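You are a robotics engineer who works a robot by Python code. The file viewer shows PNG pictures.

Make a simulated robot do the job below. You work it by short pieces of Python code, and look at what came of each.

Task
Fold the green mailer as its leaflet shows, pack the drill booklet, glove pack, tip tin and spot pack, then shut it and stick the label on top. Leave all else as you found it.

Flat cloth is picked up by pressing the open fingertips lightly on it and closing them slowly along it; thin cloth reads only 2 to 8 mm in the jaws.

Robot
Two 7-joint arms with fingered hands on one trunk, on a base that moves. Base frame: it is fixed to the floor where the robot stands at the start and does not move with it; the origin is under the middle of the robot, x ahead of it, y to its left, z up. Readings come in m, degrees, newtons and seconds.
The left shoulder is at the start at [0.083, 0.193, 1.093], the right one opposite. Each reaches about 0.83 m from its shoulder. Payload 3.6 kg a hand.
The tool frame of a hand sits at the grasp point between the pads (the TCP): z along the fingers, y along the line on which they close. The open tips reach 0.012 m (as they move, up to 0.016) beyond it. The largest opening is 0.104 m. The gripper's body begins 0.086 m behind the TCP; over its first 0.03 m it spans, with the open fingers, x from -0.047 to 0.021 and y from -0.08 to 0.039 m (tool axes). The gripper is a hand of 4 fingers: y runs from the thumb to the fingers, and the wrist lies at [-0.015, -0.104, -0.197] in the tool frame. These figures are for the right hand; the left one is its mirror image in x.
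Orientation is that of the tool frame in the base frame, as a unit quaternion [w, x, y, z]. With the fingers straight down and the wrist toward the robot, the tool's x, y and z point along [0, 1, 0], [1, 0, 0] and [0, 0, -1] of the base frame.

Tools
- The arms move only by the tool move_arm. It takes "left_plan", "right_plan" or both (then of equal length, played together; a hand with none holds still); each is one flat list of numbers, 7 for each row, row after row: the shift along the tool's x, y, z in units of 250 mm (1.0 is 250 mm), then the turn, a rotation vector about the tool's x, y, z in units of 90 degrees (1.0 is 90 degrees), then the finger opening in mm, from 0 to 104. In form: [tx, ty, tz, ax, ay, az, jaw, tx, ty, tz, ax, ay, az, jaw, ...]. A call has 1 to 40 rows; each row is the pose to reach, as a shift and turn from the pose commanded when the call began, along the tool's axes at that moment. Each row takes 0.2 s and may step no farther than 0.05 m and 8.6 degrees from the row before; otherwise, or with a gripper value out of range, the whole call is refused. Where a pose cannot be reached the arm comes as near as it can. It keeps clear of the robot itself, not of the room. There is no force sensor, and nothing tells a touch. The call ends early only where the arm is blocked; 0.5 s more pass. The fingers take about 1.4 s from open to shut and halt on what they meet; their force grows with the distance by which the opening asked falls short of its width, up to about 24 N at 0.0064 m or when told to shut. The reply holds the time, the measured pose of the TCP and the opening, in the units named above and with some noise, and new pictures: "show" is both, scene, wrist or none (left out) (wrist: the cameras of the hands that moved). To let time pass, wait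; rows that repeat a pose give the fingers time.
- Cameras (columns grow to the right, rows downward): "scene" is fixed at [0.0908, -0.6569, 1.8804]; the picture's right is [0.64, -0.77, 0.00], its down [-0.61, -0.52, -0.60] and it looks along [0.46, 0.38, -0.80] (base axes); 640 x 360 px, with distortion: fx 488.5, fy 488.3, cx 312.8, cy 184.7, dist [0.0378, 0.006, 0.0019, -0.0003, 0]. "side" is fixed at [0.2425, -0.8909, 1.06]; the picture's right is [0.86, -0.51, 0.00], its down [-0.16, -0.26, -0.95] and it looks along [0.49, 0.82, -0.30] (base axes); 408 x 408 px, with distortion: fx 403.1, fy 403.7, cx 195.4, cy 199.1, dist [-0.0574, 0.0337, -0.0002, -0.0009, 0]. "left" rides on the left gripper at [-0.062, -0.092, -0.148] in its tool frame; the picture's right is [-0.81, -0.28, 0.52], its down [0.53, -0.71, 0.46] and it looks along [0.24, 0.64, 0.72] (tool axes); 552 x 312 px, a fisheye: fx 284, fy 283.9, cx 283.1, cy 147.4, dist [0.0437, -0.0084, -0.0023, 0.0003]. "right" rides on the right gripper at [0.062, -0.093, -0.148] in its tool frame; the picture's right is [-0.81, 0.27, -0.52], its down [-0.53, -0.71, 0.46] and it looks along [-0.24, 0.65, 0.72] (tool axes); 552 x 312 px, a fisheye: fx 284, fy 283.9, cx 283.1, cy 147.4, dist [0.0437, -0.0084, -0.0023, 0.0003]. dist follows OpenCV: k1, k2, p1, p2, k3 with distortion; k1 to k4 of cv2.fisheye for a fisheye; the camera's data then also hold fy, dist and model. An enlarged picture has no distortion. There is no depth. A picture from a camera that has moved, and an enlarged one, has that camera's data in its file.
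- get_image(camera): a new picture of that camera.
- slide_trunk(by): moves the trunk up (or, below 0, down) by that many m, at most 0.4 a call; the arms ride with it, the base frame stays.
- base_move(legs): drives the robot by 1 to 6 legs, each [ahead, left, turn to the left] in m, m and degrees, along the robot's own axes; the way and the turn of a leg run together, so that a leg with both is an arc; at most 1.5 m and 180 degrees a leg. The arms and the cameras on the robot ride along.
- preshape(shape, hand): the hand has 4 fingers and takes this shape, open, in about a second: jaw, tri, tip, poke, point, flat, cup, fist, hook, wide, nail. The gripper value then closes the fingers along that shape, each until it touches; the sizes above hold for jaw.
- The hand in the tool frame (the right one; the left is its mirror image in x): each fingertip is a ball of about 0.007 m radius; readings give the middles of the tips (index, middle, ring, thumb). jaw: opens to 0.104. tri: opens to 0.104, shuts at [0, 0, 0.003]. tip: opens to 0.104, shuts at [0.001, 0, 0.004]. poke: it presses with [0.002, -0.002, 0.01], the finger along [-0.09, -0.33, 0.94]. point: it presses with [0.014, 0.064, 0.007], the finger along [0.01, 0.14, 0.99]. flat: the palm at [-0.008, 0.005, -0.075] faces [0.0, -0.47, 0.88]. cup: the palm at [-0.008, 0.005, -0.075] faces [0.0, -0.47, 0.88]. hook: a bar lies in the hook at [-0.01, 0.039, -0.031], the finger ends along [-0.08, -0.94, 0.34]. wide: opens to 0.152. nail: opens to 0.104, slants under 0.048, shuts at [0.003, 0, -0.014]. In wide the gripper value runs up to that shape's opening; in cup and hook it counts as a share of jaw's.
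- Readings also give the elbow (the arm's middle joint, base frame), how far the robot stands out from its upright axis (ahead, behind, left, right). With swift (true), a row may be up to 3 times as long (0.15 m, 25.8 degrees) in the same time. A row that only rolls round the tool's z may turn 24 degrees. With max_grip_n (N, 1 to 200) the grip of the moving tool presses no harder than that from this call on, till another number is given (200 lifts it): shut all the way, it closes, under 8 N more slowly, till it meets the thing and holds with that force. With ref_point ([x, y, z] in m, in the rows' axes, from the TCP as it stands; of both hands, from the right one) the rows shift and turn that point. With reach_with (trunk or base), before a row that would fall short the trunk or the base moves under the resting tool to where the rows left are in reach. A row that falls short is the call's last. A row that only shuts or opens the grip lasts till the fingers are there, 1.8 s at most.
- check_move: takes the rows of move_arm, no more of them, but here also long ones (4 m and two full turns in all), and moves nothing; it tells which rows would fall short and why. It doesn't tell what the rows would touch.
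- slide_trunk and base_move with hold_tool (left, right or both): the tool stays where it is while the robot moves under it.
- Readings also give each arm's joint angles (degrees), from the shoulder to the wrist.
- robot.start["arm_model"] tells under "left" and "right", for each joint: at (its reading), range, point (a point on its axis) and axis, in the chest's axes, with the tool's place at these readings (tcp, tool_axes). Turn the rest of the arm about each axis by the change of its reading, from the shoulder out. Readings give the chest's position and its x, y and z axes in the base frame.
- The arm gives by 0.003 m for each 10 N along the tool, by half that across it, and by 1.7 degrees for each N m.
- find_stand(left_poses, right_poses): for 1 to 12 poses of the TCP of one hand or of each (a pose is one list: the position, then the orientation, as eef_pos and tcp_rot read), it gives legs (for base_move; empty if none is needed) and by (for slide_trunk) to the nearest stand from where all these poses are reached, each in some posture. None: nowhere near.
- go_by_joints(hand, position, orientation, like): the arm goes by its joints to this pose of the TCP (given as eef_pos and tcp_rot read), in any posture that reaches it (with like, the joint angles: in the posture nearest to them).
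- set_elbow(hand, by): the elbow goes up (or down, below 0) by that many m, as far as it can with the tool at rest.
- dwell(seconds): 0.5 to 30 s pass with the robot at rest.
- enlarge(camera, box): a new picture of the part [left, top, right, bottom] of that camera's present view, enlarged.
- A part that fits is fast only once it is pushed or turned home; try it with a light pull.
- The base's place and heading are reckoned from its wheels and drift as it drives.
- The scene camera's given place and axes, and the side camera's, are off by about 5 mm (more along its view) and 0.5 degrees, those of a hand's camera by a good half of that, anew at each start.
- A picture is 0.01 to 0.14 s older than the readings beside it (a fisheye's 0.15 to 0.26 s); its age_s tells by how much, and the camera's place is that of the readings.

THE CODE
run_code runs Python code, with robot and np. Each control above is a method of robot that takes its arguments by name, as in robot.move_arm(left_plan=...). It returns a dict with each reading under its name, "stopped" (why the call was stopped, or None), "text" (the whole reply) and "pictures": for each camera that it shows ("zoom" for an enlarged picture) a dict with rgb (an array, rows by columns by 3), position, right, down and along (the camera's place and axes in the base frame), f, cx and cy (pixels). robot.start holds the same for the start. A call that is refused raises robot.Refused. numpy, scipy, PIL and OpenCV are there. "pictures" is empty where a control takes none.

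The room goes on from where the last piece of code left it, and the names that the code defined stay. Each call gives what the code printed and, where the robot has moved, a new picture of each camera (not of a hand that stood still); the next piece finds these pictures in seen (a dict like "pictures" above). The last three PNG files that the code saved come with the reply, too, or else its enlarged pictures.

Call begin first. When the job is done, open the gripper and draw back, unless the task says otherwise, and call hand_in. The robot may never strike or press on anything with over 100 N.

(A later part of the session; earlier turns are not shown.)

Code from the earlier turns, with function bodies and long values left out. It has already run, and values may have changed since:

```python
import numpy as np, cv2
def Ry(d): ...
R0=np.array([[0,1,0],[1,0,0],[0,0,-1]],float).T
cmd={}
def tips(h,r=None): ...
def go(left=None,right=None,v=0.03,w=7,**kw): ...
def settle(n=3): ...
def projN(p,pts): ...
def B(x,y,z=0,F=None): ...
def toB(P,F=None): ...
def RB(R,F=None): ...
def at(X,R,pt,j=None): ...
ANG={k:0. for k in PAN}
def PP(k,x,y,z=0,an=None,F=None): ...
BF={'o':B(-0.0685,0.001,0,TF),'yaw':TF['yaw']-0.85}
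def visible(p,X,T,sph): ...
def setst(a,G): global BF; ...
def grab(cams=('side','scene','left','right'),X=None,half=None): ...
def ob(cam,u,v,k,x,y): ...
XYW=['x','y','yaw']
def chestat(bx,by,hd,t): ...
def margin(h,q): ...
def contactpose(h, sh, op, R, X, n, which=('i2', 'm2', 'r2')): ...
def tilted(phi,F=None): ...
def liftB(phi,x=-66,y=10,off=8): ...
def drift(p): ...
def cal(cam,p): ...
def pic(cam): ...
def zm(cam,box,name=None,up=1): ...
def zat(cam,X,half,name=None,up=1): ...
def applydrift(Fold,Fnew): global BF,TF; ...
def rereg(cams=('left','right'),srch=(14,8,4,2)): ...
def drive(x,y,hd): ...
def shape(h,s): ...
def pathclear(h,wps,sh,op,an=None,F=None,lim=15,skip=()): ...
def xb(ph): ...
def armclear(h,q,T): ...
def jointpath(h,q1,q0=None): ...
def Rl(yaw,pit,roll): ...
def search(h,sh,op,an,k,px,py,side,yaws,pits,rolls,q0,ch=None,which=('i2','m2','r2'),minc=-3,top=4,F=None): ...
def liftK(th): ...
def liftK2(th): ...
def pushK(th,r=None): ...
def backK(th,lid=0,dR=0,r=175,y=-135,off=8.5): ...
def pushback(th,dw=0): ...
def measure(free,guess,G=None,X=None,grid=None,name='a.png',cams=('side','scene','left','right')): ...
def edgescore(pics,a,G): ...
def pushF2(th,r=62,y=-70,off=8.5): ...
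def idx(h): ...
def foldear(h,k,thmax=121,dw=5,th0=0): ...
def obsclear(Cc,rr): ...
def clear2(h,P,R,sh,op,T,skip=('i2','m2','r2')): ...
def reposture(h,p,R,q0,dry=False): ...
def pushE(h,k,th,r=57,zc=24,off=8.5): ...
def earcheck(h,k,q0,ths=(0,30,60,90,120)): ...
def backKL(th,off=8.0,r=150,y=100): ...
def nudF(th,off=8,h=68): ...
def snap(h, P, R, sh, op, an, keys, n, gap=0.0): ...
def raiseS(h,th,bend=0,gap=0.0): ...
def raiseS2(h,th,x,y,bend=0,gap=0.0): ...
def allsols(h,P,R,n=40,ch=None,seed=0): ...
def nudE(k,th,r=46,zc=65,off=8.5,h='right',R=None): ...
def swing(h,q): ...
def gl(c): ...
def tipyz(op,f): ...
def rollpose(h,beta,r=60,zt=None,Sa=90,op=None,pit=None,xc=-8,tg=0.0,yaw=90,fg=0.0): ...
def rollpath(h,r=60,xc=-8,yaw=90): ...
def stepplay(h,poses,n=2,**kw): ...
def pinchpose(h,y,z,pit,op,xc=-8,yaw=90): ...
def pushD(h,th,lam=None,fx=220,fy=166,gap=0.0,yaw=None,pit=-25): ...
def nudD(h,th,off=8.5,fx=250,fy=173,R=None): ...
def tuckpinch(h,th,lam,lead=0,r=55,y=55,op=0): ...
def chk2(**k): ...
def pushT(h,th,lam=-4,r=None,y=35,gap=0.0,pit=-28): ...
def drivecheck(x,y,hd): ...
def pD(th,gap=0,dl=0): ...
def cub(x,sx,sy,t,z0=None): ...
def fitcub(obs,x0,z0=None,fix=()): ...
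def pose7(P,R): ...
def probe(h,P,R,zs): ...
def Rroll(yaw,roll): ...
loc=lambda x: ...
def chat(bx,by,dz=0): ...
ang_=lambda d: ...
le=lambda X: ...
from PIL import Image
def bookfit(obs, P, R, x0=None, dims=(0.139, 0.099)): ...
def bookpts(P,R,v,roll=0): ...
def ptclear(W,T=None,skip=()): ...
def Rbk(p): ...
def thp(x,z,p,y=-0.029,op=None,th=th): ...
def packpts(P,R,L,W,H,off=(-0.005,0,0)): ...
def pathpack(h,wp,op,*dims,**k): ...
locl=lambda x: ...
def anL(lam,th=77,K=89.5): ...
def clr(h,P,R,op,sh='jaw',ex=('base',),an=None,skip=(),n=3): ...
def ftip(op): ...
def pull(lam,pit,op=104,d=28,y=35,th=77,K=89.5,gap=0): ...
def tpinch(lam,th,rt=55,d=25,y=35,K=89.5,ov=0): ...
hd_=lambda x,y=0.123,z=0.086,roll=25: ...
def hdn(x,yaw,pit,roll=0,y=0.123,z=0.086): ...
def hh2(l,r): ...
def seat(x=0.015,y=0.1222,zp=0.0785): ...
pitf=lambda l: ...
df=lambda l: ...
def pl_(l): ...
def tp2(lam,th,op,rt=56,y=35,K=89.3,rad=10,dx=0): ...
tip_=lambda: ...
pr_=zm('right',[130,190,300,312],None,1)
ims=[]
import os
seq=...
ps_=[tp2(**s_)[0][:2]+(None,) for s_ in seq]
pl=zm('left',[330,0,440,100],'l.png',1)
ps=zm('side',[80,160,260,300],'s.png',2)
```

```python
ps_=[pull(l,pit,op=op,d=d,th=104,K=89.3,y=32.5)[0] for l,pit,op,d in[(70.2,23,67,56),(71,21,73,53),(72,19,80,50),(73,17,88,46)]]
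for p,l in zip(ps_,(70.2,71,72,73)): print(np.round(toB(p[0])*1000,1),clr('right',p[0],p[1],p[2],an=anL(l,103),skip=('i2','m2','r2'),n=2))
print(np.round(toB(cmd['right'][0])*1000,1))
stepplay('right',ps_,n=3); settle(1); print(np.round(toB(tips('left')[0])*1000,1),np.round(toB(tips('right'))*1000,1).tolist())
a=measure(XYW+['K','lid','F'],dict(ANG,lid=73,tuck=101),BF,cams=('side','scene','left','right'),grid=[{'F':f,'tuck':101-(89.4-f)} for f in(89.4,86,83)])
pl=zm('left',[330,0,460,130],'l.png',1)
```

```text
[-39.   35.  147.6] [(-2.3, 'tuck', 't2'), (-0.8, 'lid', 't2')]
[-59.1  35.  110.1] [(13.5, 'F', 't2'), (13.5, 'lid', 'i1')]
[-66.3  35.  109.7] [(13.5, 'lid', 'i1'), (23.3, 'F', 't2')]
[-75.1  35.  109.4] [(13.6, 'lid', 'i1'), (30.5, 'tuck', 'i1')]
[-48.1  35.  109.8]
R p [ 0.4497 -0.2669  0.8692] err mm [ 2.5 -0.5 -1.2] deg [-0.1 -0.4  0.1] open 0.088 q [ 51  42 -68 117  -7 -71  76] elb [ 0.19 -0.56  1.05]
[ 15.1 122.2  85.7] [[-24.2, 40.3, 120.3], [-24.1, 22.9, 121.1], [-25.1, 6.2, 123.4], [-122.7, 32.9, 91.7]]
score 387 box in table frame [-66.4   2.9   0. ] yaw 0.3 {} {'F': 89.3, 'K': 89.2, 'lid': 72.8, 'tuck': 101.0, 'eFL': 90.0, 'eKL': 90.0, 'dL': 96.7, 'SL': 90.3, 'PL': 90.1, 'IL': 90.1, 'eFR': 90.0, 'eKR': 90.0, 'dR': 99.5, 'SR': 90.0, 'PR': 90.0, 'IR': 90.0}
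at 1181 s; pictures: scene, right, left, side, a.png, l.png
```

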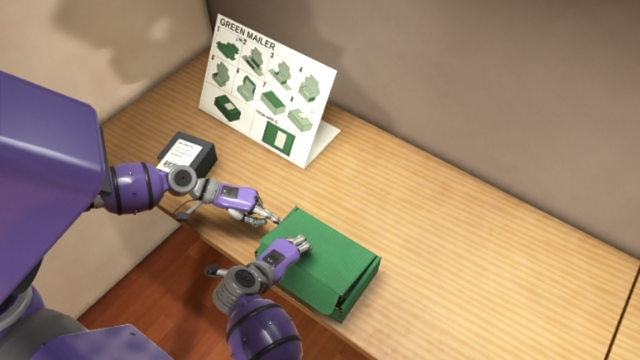

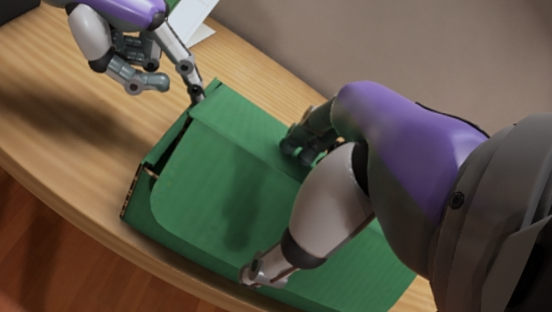

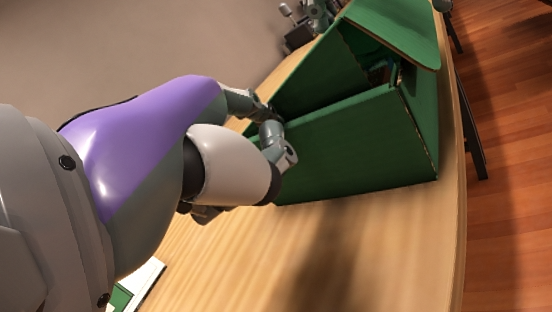

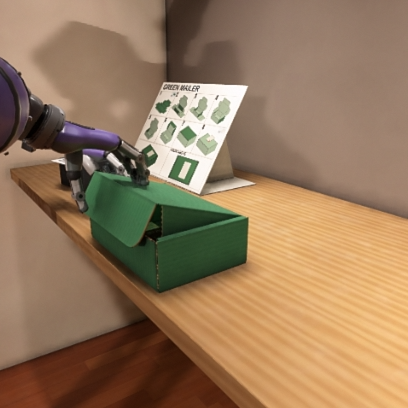

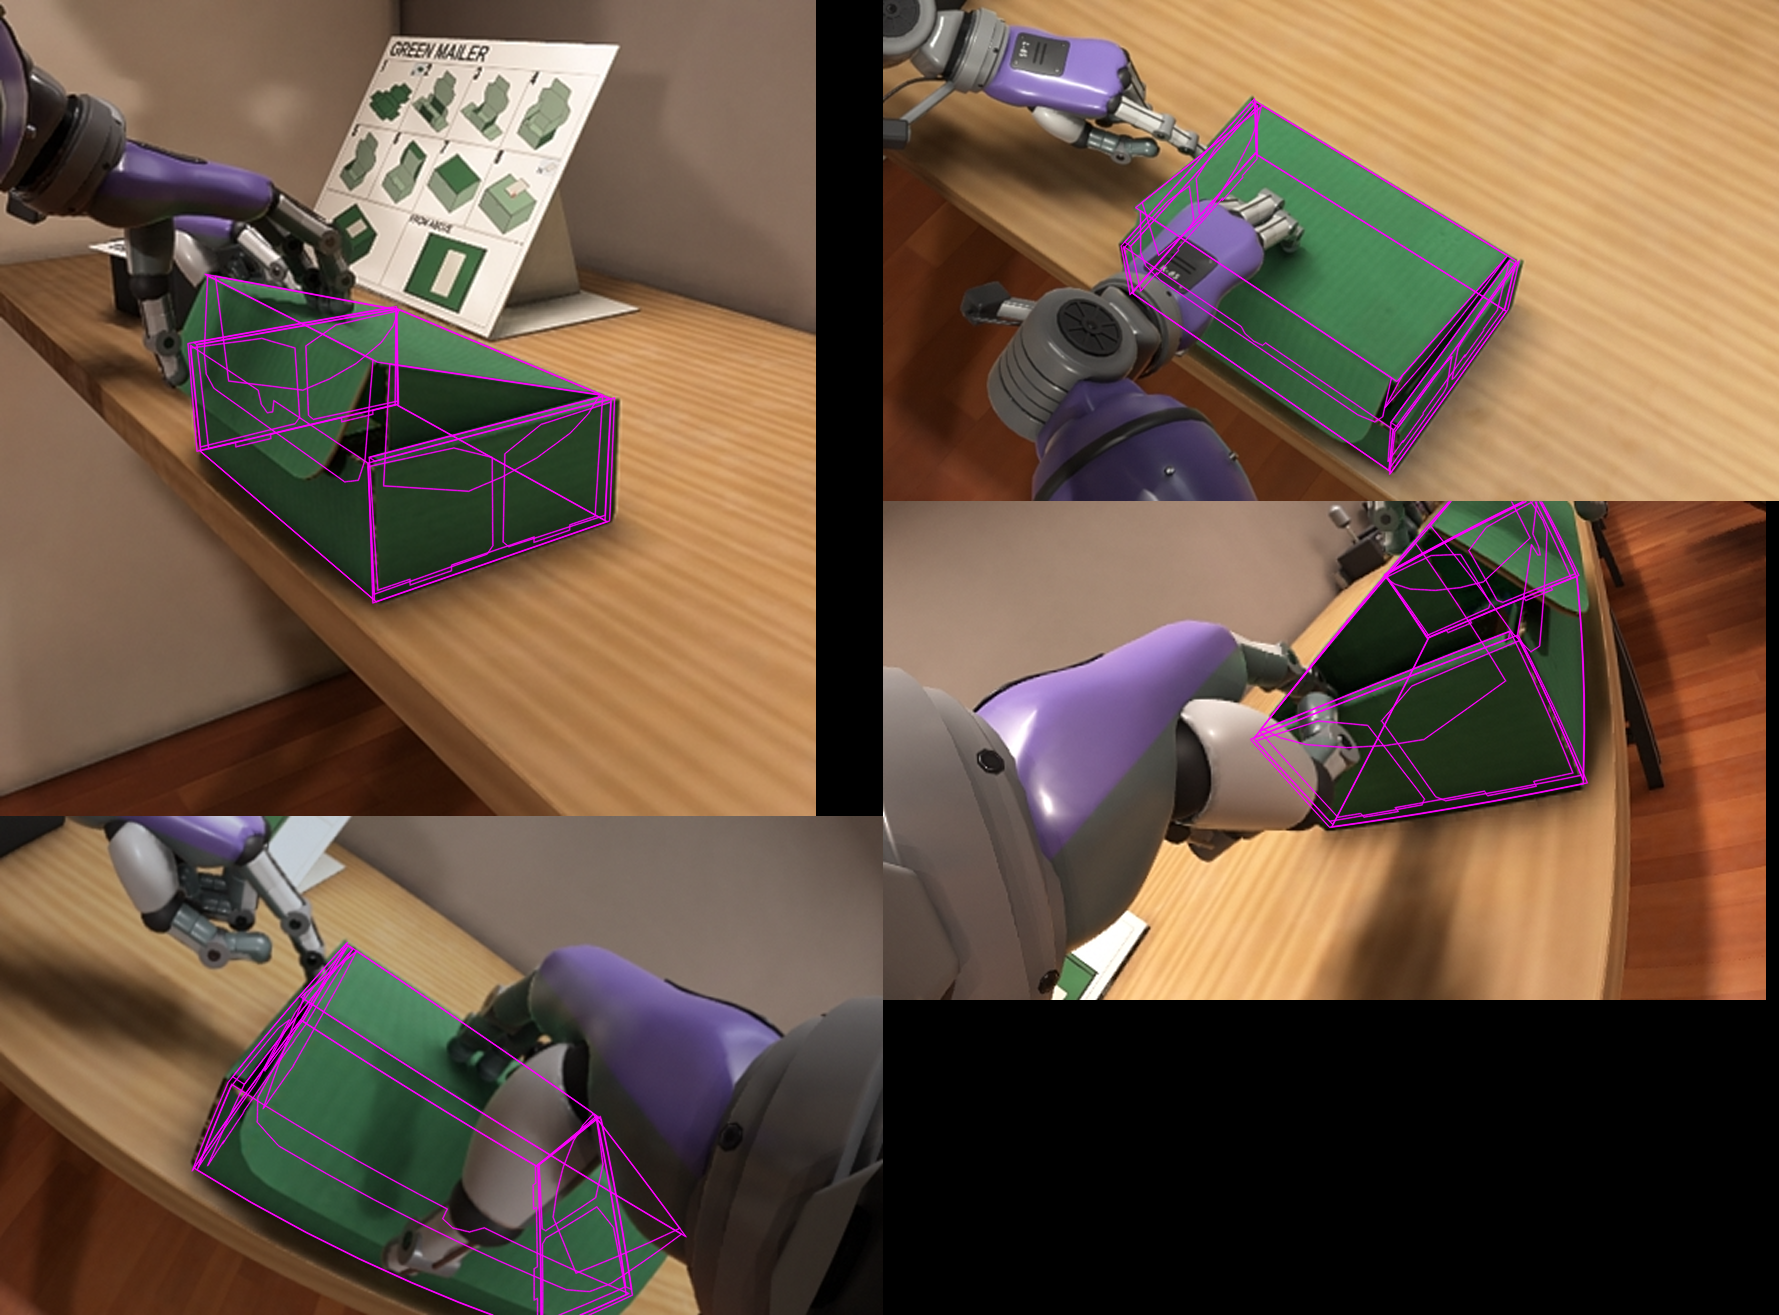

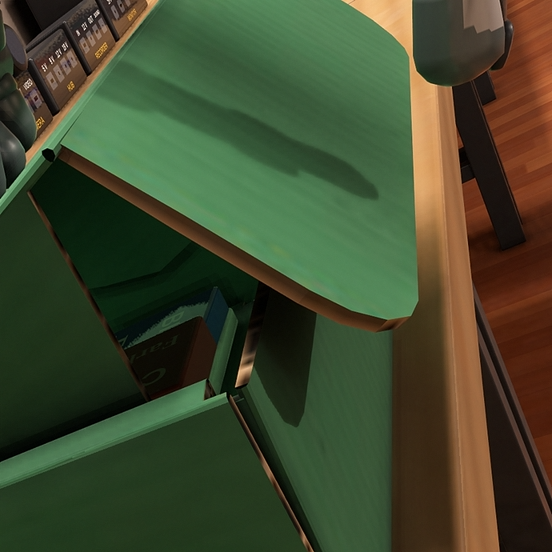

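```python
a=measure(XYW+['K','lid','tuck'],dict(ANG,lid=73,tuck=78,F=89.4),BF,cams=('side','scene','left','right'),grid=[{'tuck':t_} for t_ in(76,80,84)])
def fp(lam,pit,op,d,y=35,K=89.3):
    an=anL(lam,80,K); R=RB(Ry(-pit)@R0); return at(PP('lid',318.5-d,y,-8,an),R,ftip(op),op)
seq=[(70,15,88,46),(66,13,88,46),(62,12,88,46),(58,11,88,46)]
for s_ in seq:
    p=fp(*s_); print(s_,np.round(toB(p[0])*1000,1),clr('right',p[0],p[1],p[2],an=anL(s_[0],ANG['tuck']),n=2))
print(np.round(toB(cmd['right'][0])*1000,1))
```

```text
score 445 box in table frame [-66.3   2.8   0. ] yaw 0.3 {} {'F': 89.4, 'K': 89.2, 'lid': 72.8, 'tuck': 77.8, 'eFL': 90.0, 'eKL': 90.0, 'dL': 96.7, 'SL': 90.3, 'PL': 90.1, 'IL': 90.1, 'eFR': 90.0, 'eKR': 90.0, 'dR': 99.5, 'SR': 90.0, 'PR': 90.0, 'IR': 90.0}
(70, 15, 88, 46) [-73.2  37.5 116.6] [(-0.1, 'lid', 'm2'), (19.6, 'tuck', 't2')]
(66, 13, 88, 46) [-70.1  37.5 125.5] [(-0.0, 'lid', 'm2'), (17.0, 'tuck', 't2')]
(62, 12, 88, 46) [-66.2  37.5 133.2] [(-0.0, 'lid', 'm2'), (12.9, 'tuck', 't2')]
(58, 11, 88, 46) [-61.9  37.5 140.7] [(-0.0, 'lid', 'm2'), (8.6, 'tuck', 't2')]
[-75.8  34.9 109.4]
at 1181 s; pictures: a.png
```

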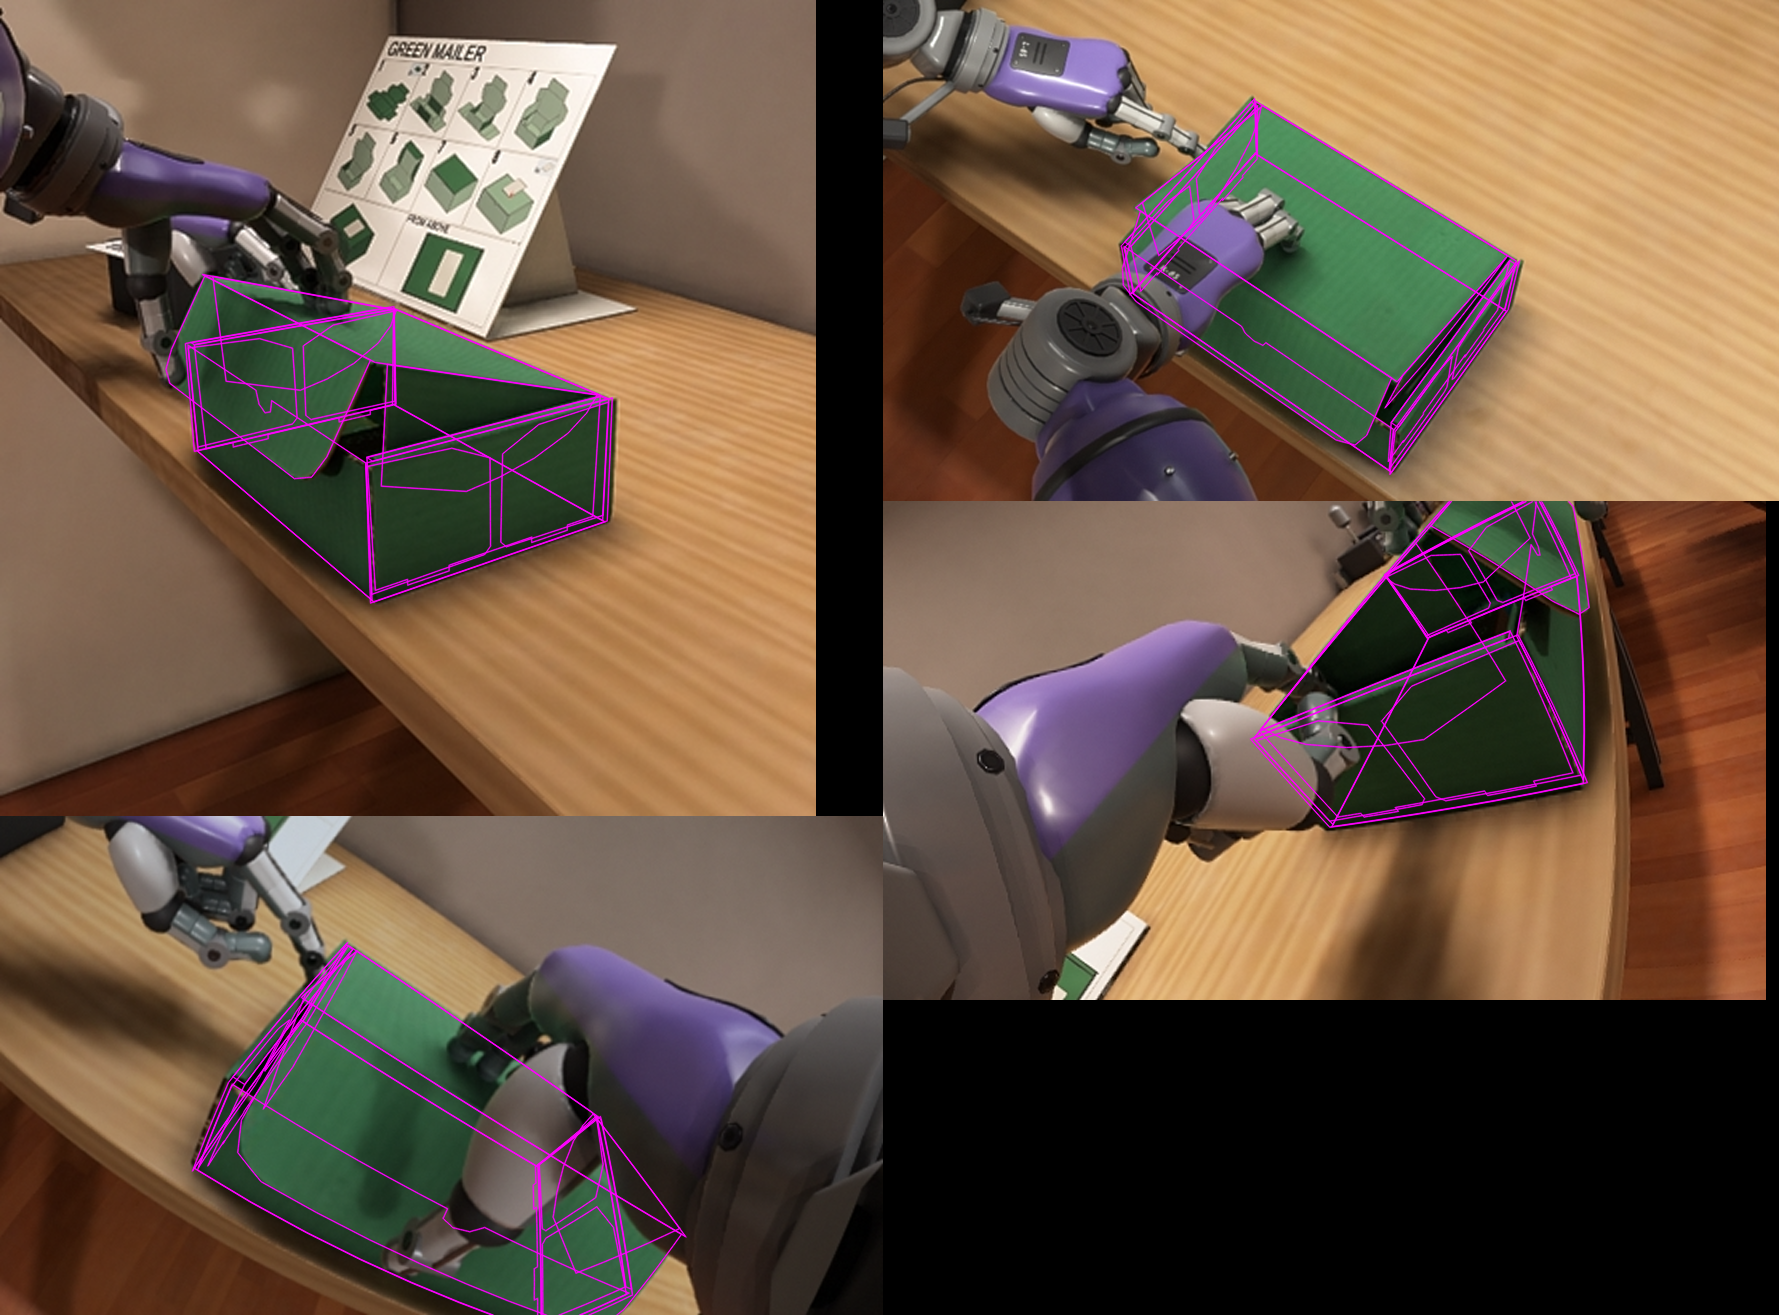

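```python
def safe(ps_,lim=0.016):
    P_=[cmd['right'][0]]+[p[0] for p in ps_]; st=[np.linalg.norm(b-a) for a,b in zip(P_,P_[1:])]; print('steps mm',np.round(np.array(st)*1000,1)); return max(st)<lim
ps_=[fp(*s_) for s_ in seq]+[fp(57,10,84,45),fp(57,10,80,45)]
ps_+=[tp2(*s_)[0] for s_ in [(57,85,74),(57.5,91,70),(58,97,66),(59,102,62),(61,105,62),(62.5,107.5,62)]]
if safe(ps_):
    stepplay('right',ps_,n=3); settle(1); print(np.round(toB(tips('left')[0])*1000,1),np.round(toB(tips('right'))*1000,1).tolist())
    pl=zm('left',[330,0,440,100],'l.png',1); ps=zm('side',[100,170,200,270],'s.png',1)
```

```text
steps mm [8.  9.5 8.7 8.6 4.  2.  7.4 3.  3.  3.1 6.1 4.7]
R p [ 0.4768 -0.2636  0.8837] err mm [1.4 0.4 1.3] deg [-0.1  0.1  0.1] open 0.0658 q [ 48  41 -68 114 -23 -66  82] elb [ 0.18 -0.56  1.04]
[ 14.6 121.6  85.6] [[-11.6, 40.8, 137.9], [-10.1, 23.7, 137.9], [-12.7, 7.6, 142.0], [-78.1, 35.3, 101.9]]
at 1190 s; pictures: scene, right, left, side, l.png, s.png
```

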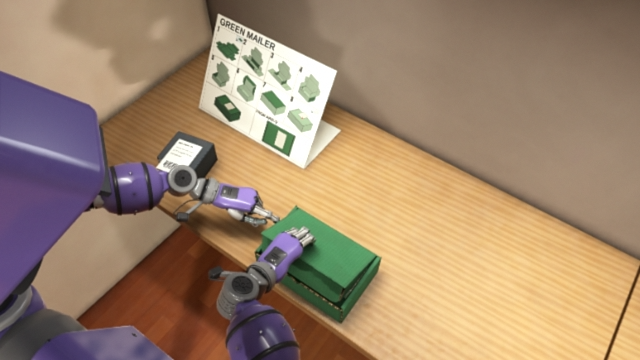

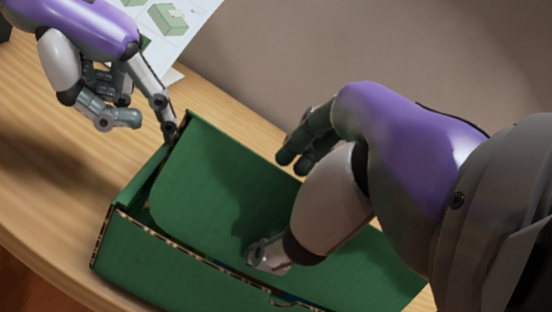

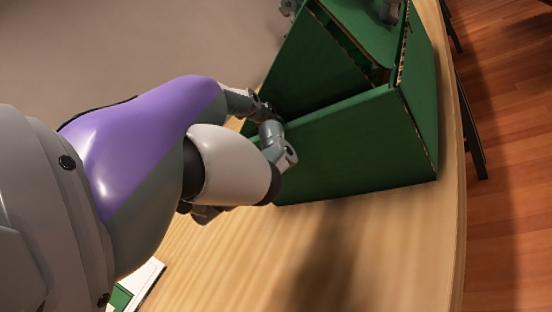

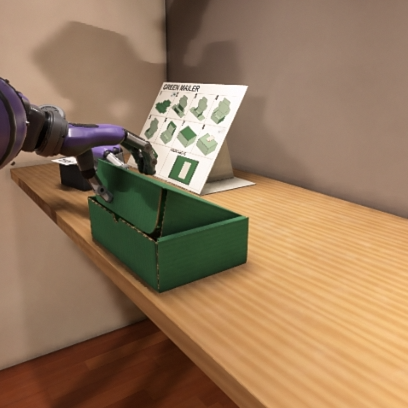

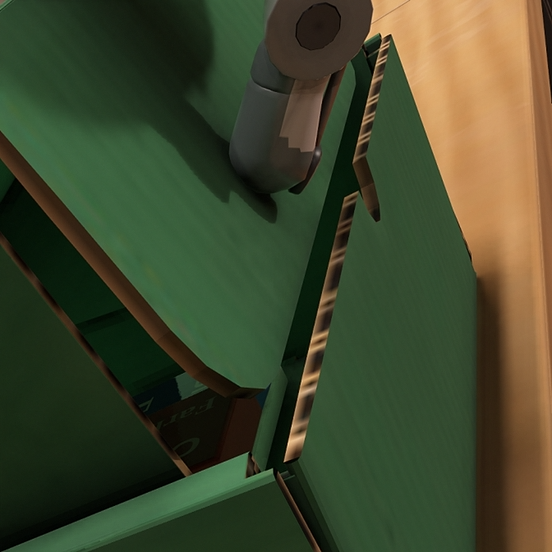

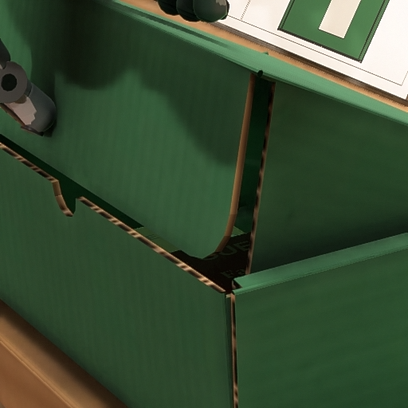

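```python
seq=[dict(lam=63.5,th=107.5,op=62,rt=56),dict(lam=65.5,th=107.5,op=62,rt=55),dict(lam=67.5,th=106.5,op=62,rt=50.5),dict(lam=69.5,th=105,op=62,rt=45.5),dict(lam=71.5,th=103.5,op=62,rt=40.5)]
ps_=[tp2(**s_)[0][:2]+(None,) for s_ in seq]; p,an,pit,d=tp2(**seq[-1]); print(pit,d,clr('right',p[0],p[1],62,an=an,skip=('i2','m2','r2'),n=3))
if safe(ps_,0.008):
    go(right=ps_,v=0.004,w=2); settle(1); print(np.round(toB(tips('left')[0])*1000,1),np.round(toB(tips('right'))*1000,1).tolist())
    pl=zm('left',[330,0,440,100],'l.png',1); ps=zm('side',[80,160,260,300],'s.png',2)
rel=[(72,20.5,67,57),(72.5,19.5,73,54),(73,18.5,80,50),(74,17,88,46)]
ps_=[fp(*s_,y=32.5) for s_ in rel]; safe(ps_)
for p,s_ in zip(ps_,rel): print(np.round(toB(p[0])*1000,1),clr('right',p[0],p[1],p[2],an=anL(s_[0],102),n=2))
```

```text
21.714803302518284 58.530289403185925 [(1.7, 'tuck', 't2'), (3.6, 'F', 't2'), (13.2, 'lid', 'i1')]
steps mm [2.4 4.3 2.7 2.2 2.1]
R p [ 0.4751 -0.2632  0.8714] err mm [0.8 0.9 2.5] deg [ 0.2 -0.2  0. ] open 0.062 q [ 51  40 -68 113 -13 -67  78] elb [ 0.19 -0.55  1.04]
[ 14.6 121.9  85.5] [[-10.3, 41.9, 120.9], [-10.9, 24.8, 121.1], [-15.2, 9.1, 121.5], [-82.4, 35.9, 93.0]]
steps mm [4.8 6.2 7.7 8.7]
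[-53.4  35.  108.4] [(-0.3, 'lid', 'm2'), (7.0, 'F', 't2')]
[-59.6  35.  108.1] [(-0.1, 'lid', 'm2'), (13.8, 'F', 't2')]
[-67.2  35.  108.1] [(-0.2, 'lid', 'm2'), (23.7, 'F', 't2')]
[-75.9  35.  107.4] [(-0.1, 'lid', 'm2'), (30.9, 'tuck', 'i1')]
at 1193 s; pictures: scene, right, left, side, l.png, s.png
```

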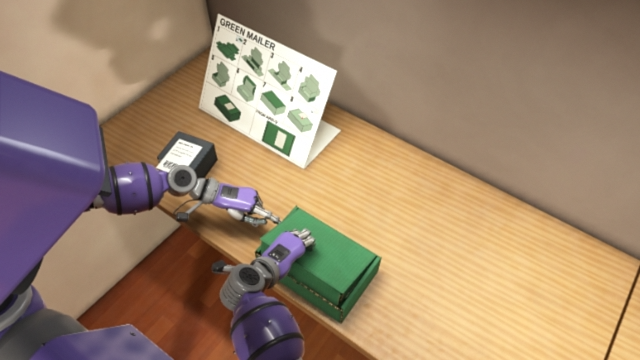

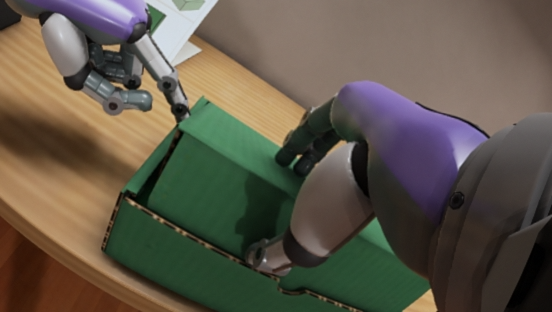

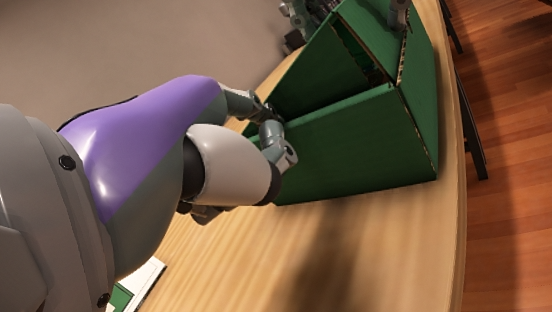

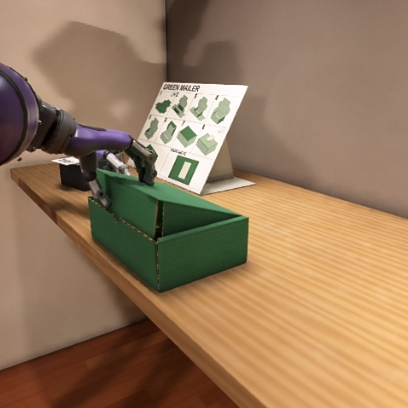

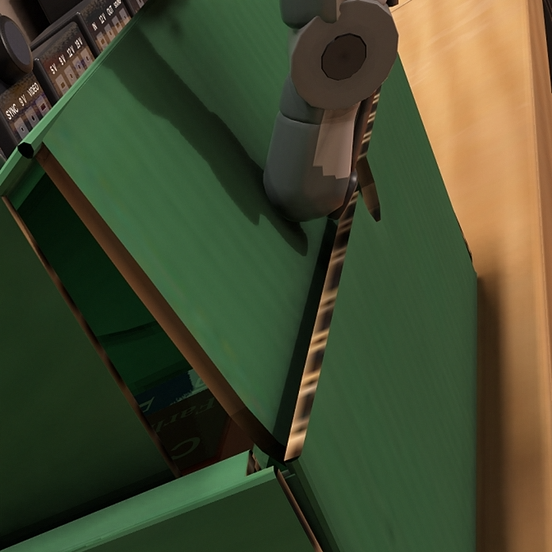

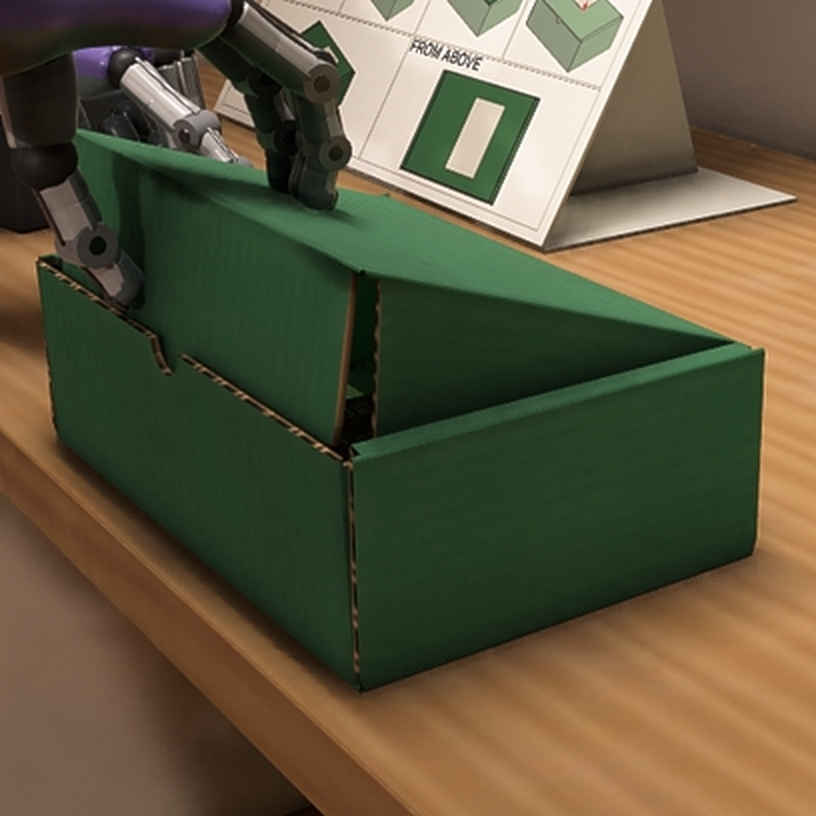

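```python
if safe(ps_,0.01):
    stepplay('right',ps_,n=3); settle(1); print(np.round(toB(tips('left')[0])*1000,1),np.round(toB(tips('right'))*1000,1).tolist())
    a=measure(XYW+['K','lid','F'],dict(ANG,lid=74,tuck=101),BF,cams=('side','scene','left','right'),grid=[{'F':f,'tuck':101-(89.4-f)} for f in(89.4,86,83)])
    pl=zm('left',[330,0,460,130],'l.png',1)
```

```text
steps mm [4.8 6.2 7.7 8.7]
R p [ 0.4504 -0.2656  0.8689] err mm [3.3 0.7 0.5] deg [ 0.1 -0.3 -0. ] open 0.0904 q [ 50  42 -68 117  -8 -71  76] elb [ 0.18 -0.56  1.05]
[ 14.6 121.5  85.5] [[-23.1, 41.6, 118.8], [-21.7, 24.2, 118.7], [-23.0, 8.9, 122.0], [-121.1, 35.3, 89.9]]
score 491 box in table frame [-66.1   2.8   0. ] yaw 0.5 {} {'F': 89.9, 'K': 89.5, 'lid': 72.9, 'tuck': 101.0, 'eFL': 90.0, 'eKL': 90.0, 'dL': 96.7, 'SL': 90.3, 'PL': 90.1, 'IL': 90.1, 'eFR': 90.0, 'eKR': 90.0, 'dR': 99.5, 'SR': 90.0, 'PR': 90.0, 'IR': 90.0}
at 1196 s; pictures: scene, right, side, a.png, l.png
```

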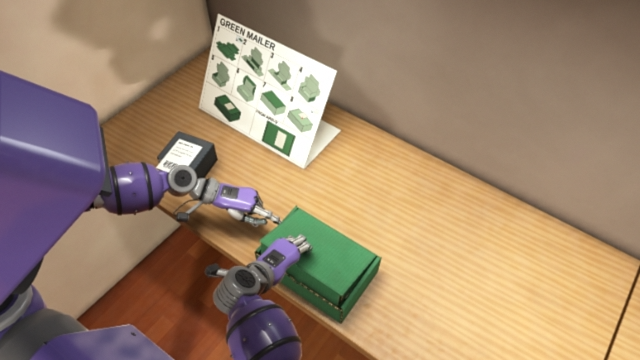

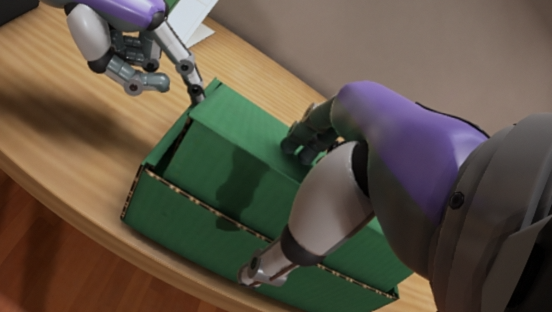

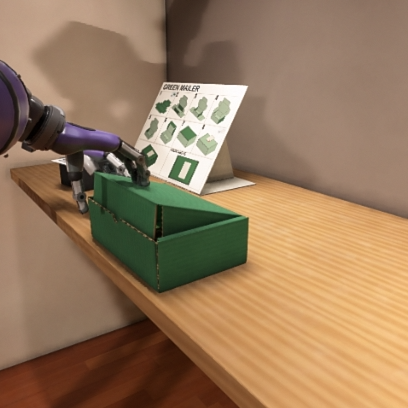

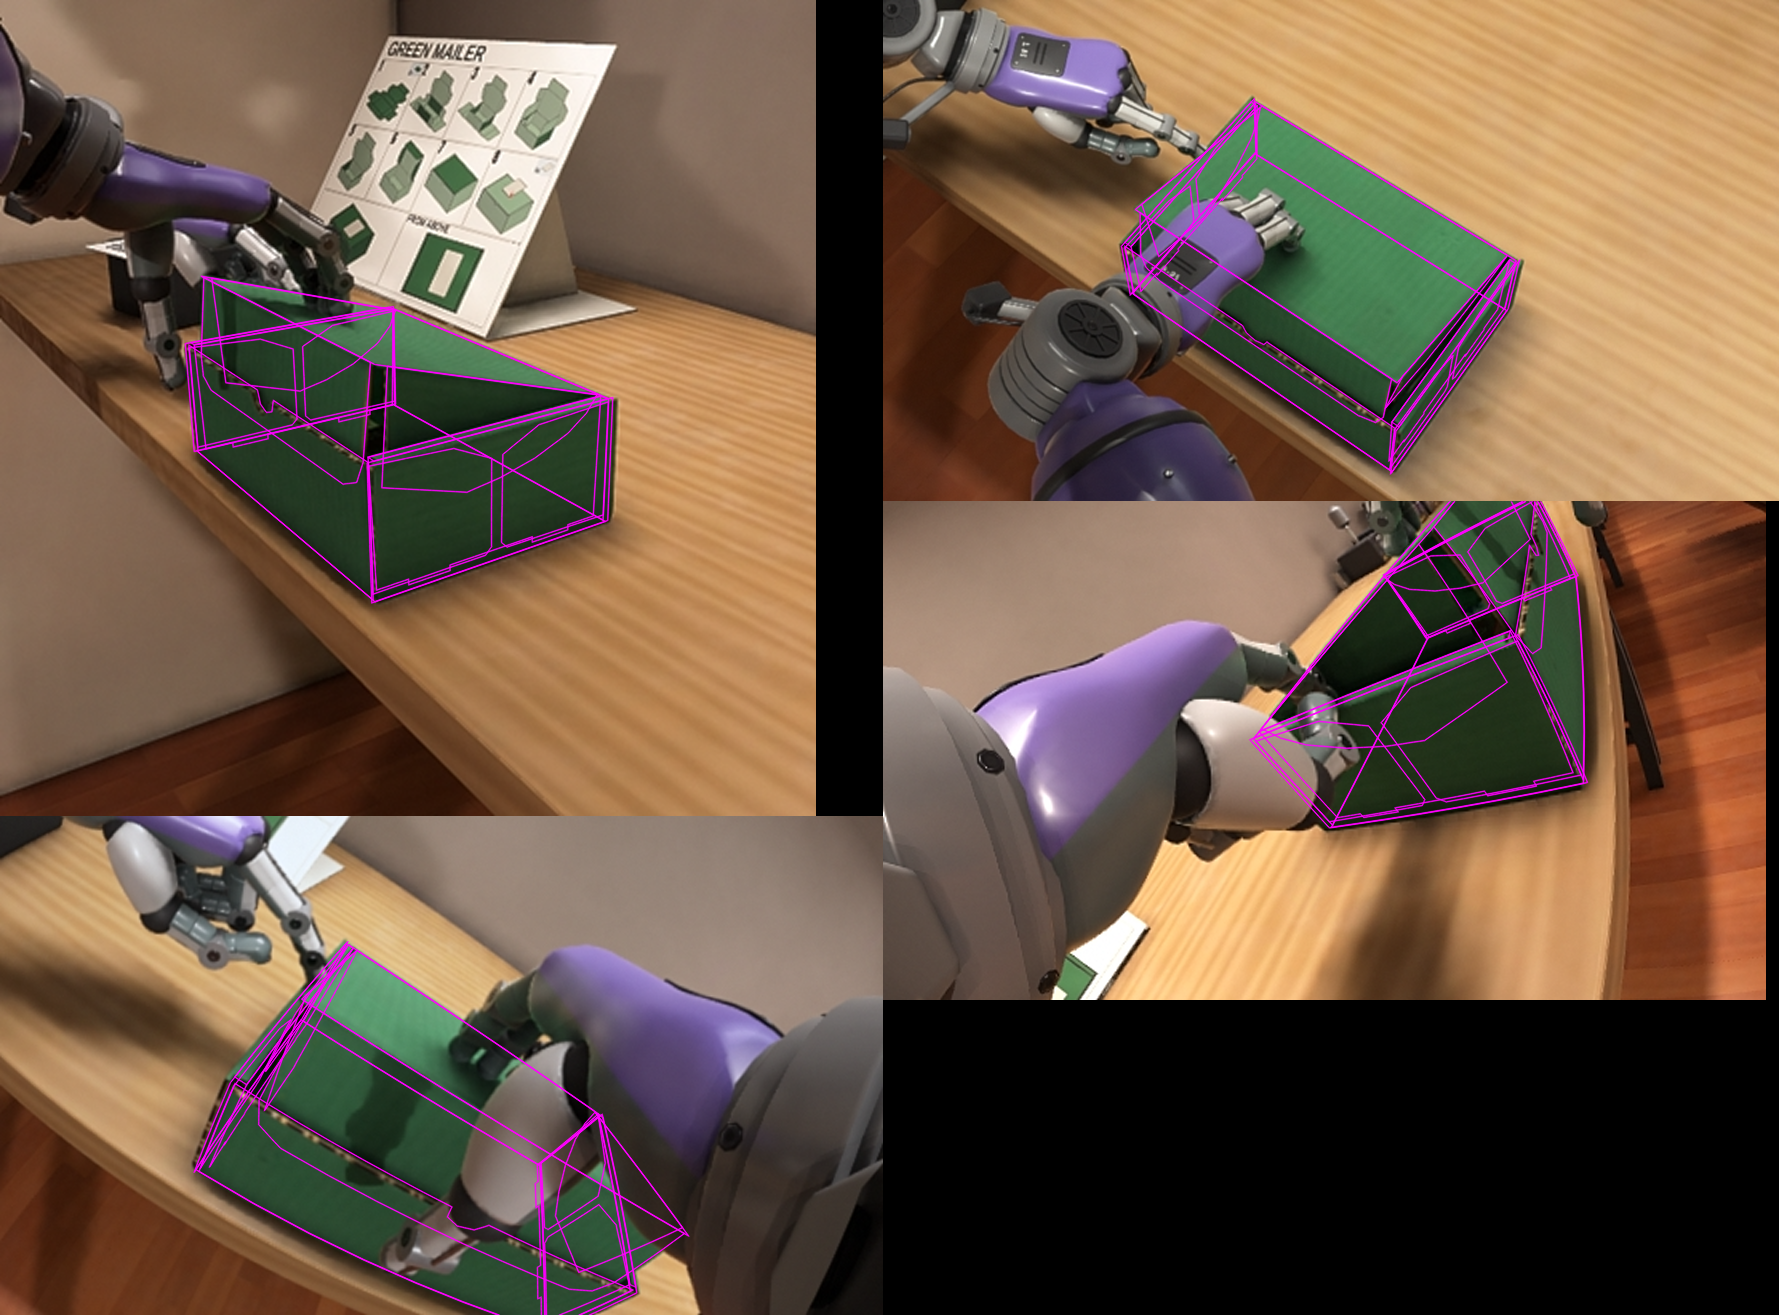

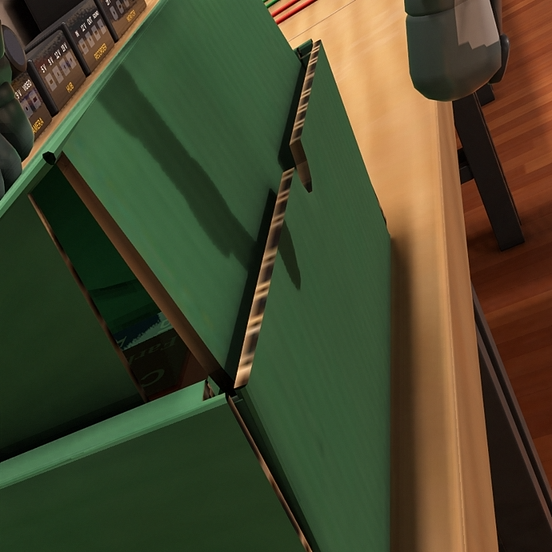

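```python
ps_=[fp(*s_,y=32.5)[:2]+(None,) for s_ in[(77,17,88,46),(80,17,88,46)]]
if safe(ps_,0.01): go(right=ps_,v=0.005,w=2)
wl=[hdn(0.015,-60,25,y=0.123,z=0.092),hdn(0.015,-60,25,y=0.16,z=0.115)]
go(left=wl,v=0.008)
ps_=[fp(*s_,y=32.5)[:2]+(None,) for s_ in[(83,17,88,46),(86,17,88,46),(88.5,17,88,46)]]
if safe(ps_,0.01): go(right=ps_,v=0.004,w=2); settle(1)
print(np.round(toB(tips('right'))*1000,1).tolist())
a=measure(XYW+['K','lid','F'],dict(ANG,lid=88,tuck=93),BF,cams=('side','scene','left','right'))
ps=zm('side',[80,160,260,300],'s.png',2)
```

```text
steps mm [5.9 6. ]
R p [ 0.4459 -0.2661  0.8576] err mm [2.1 0.7 0.6] deg [ 0.1 -0.3 -0.2] open 0.0891 q [ 50  42 -69 116 -10 -70  78] elb [ 0.18 -0.56  1.05]
L p [ 0.5066 -0.0791  0.8471] err mm [ 0.7  0.3 -2.3] deg [-0.  -0.1 -0.2] open 0.0957 q [ 58  37 -58  76 108 -31 -65] elb [0.16 0.18 1.06]
steps mm [6. 6. 5.]
R p [ 0.4435 -0.2667  0.8389] err mm [ 2.6  0.3 -1.5] deg [ 0.2 -0.3 -0.4] open 0.0889 q [ 48  41 -70 114 -12 -68  79] elb [ 0.17 -0.56  1.04]
[[-29.4, 41.1, 89.7], [-29.6, 23.9, 90.0], [-30.2, 8.3, 92.2], [-128.1, 35.3, 60.1]]
score 541 box in table frame [-66.5   3.1   0. ] yaw 0.6 {} {'F': 89.9, 'K': 89.3, 'lid': 92.1, 'tuck': 93.0, 'eFL': 90.0, 'eKL': 90.0, 'dL': 96.7, 'SL': 90.3, 'PL': 90.1, 'IL': 90.1, 'eFR': 90.0, 'eKR': 90.0, 'dR': 99.5, 'SR': 90.0, 'PR': 90.0, 'IR': 90.0}
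at 1202 s; pictures: scene, right, left, side, a.png, s.png
```

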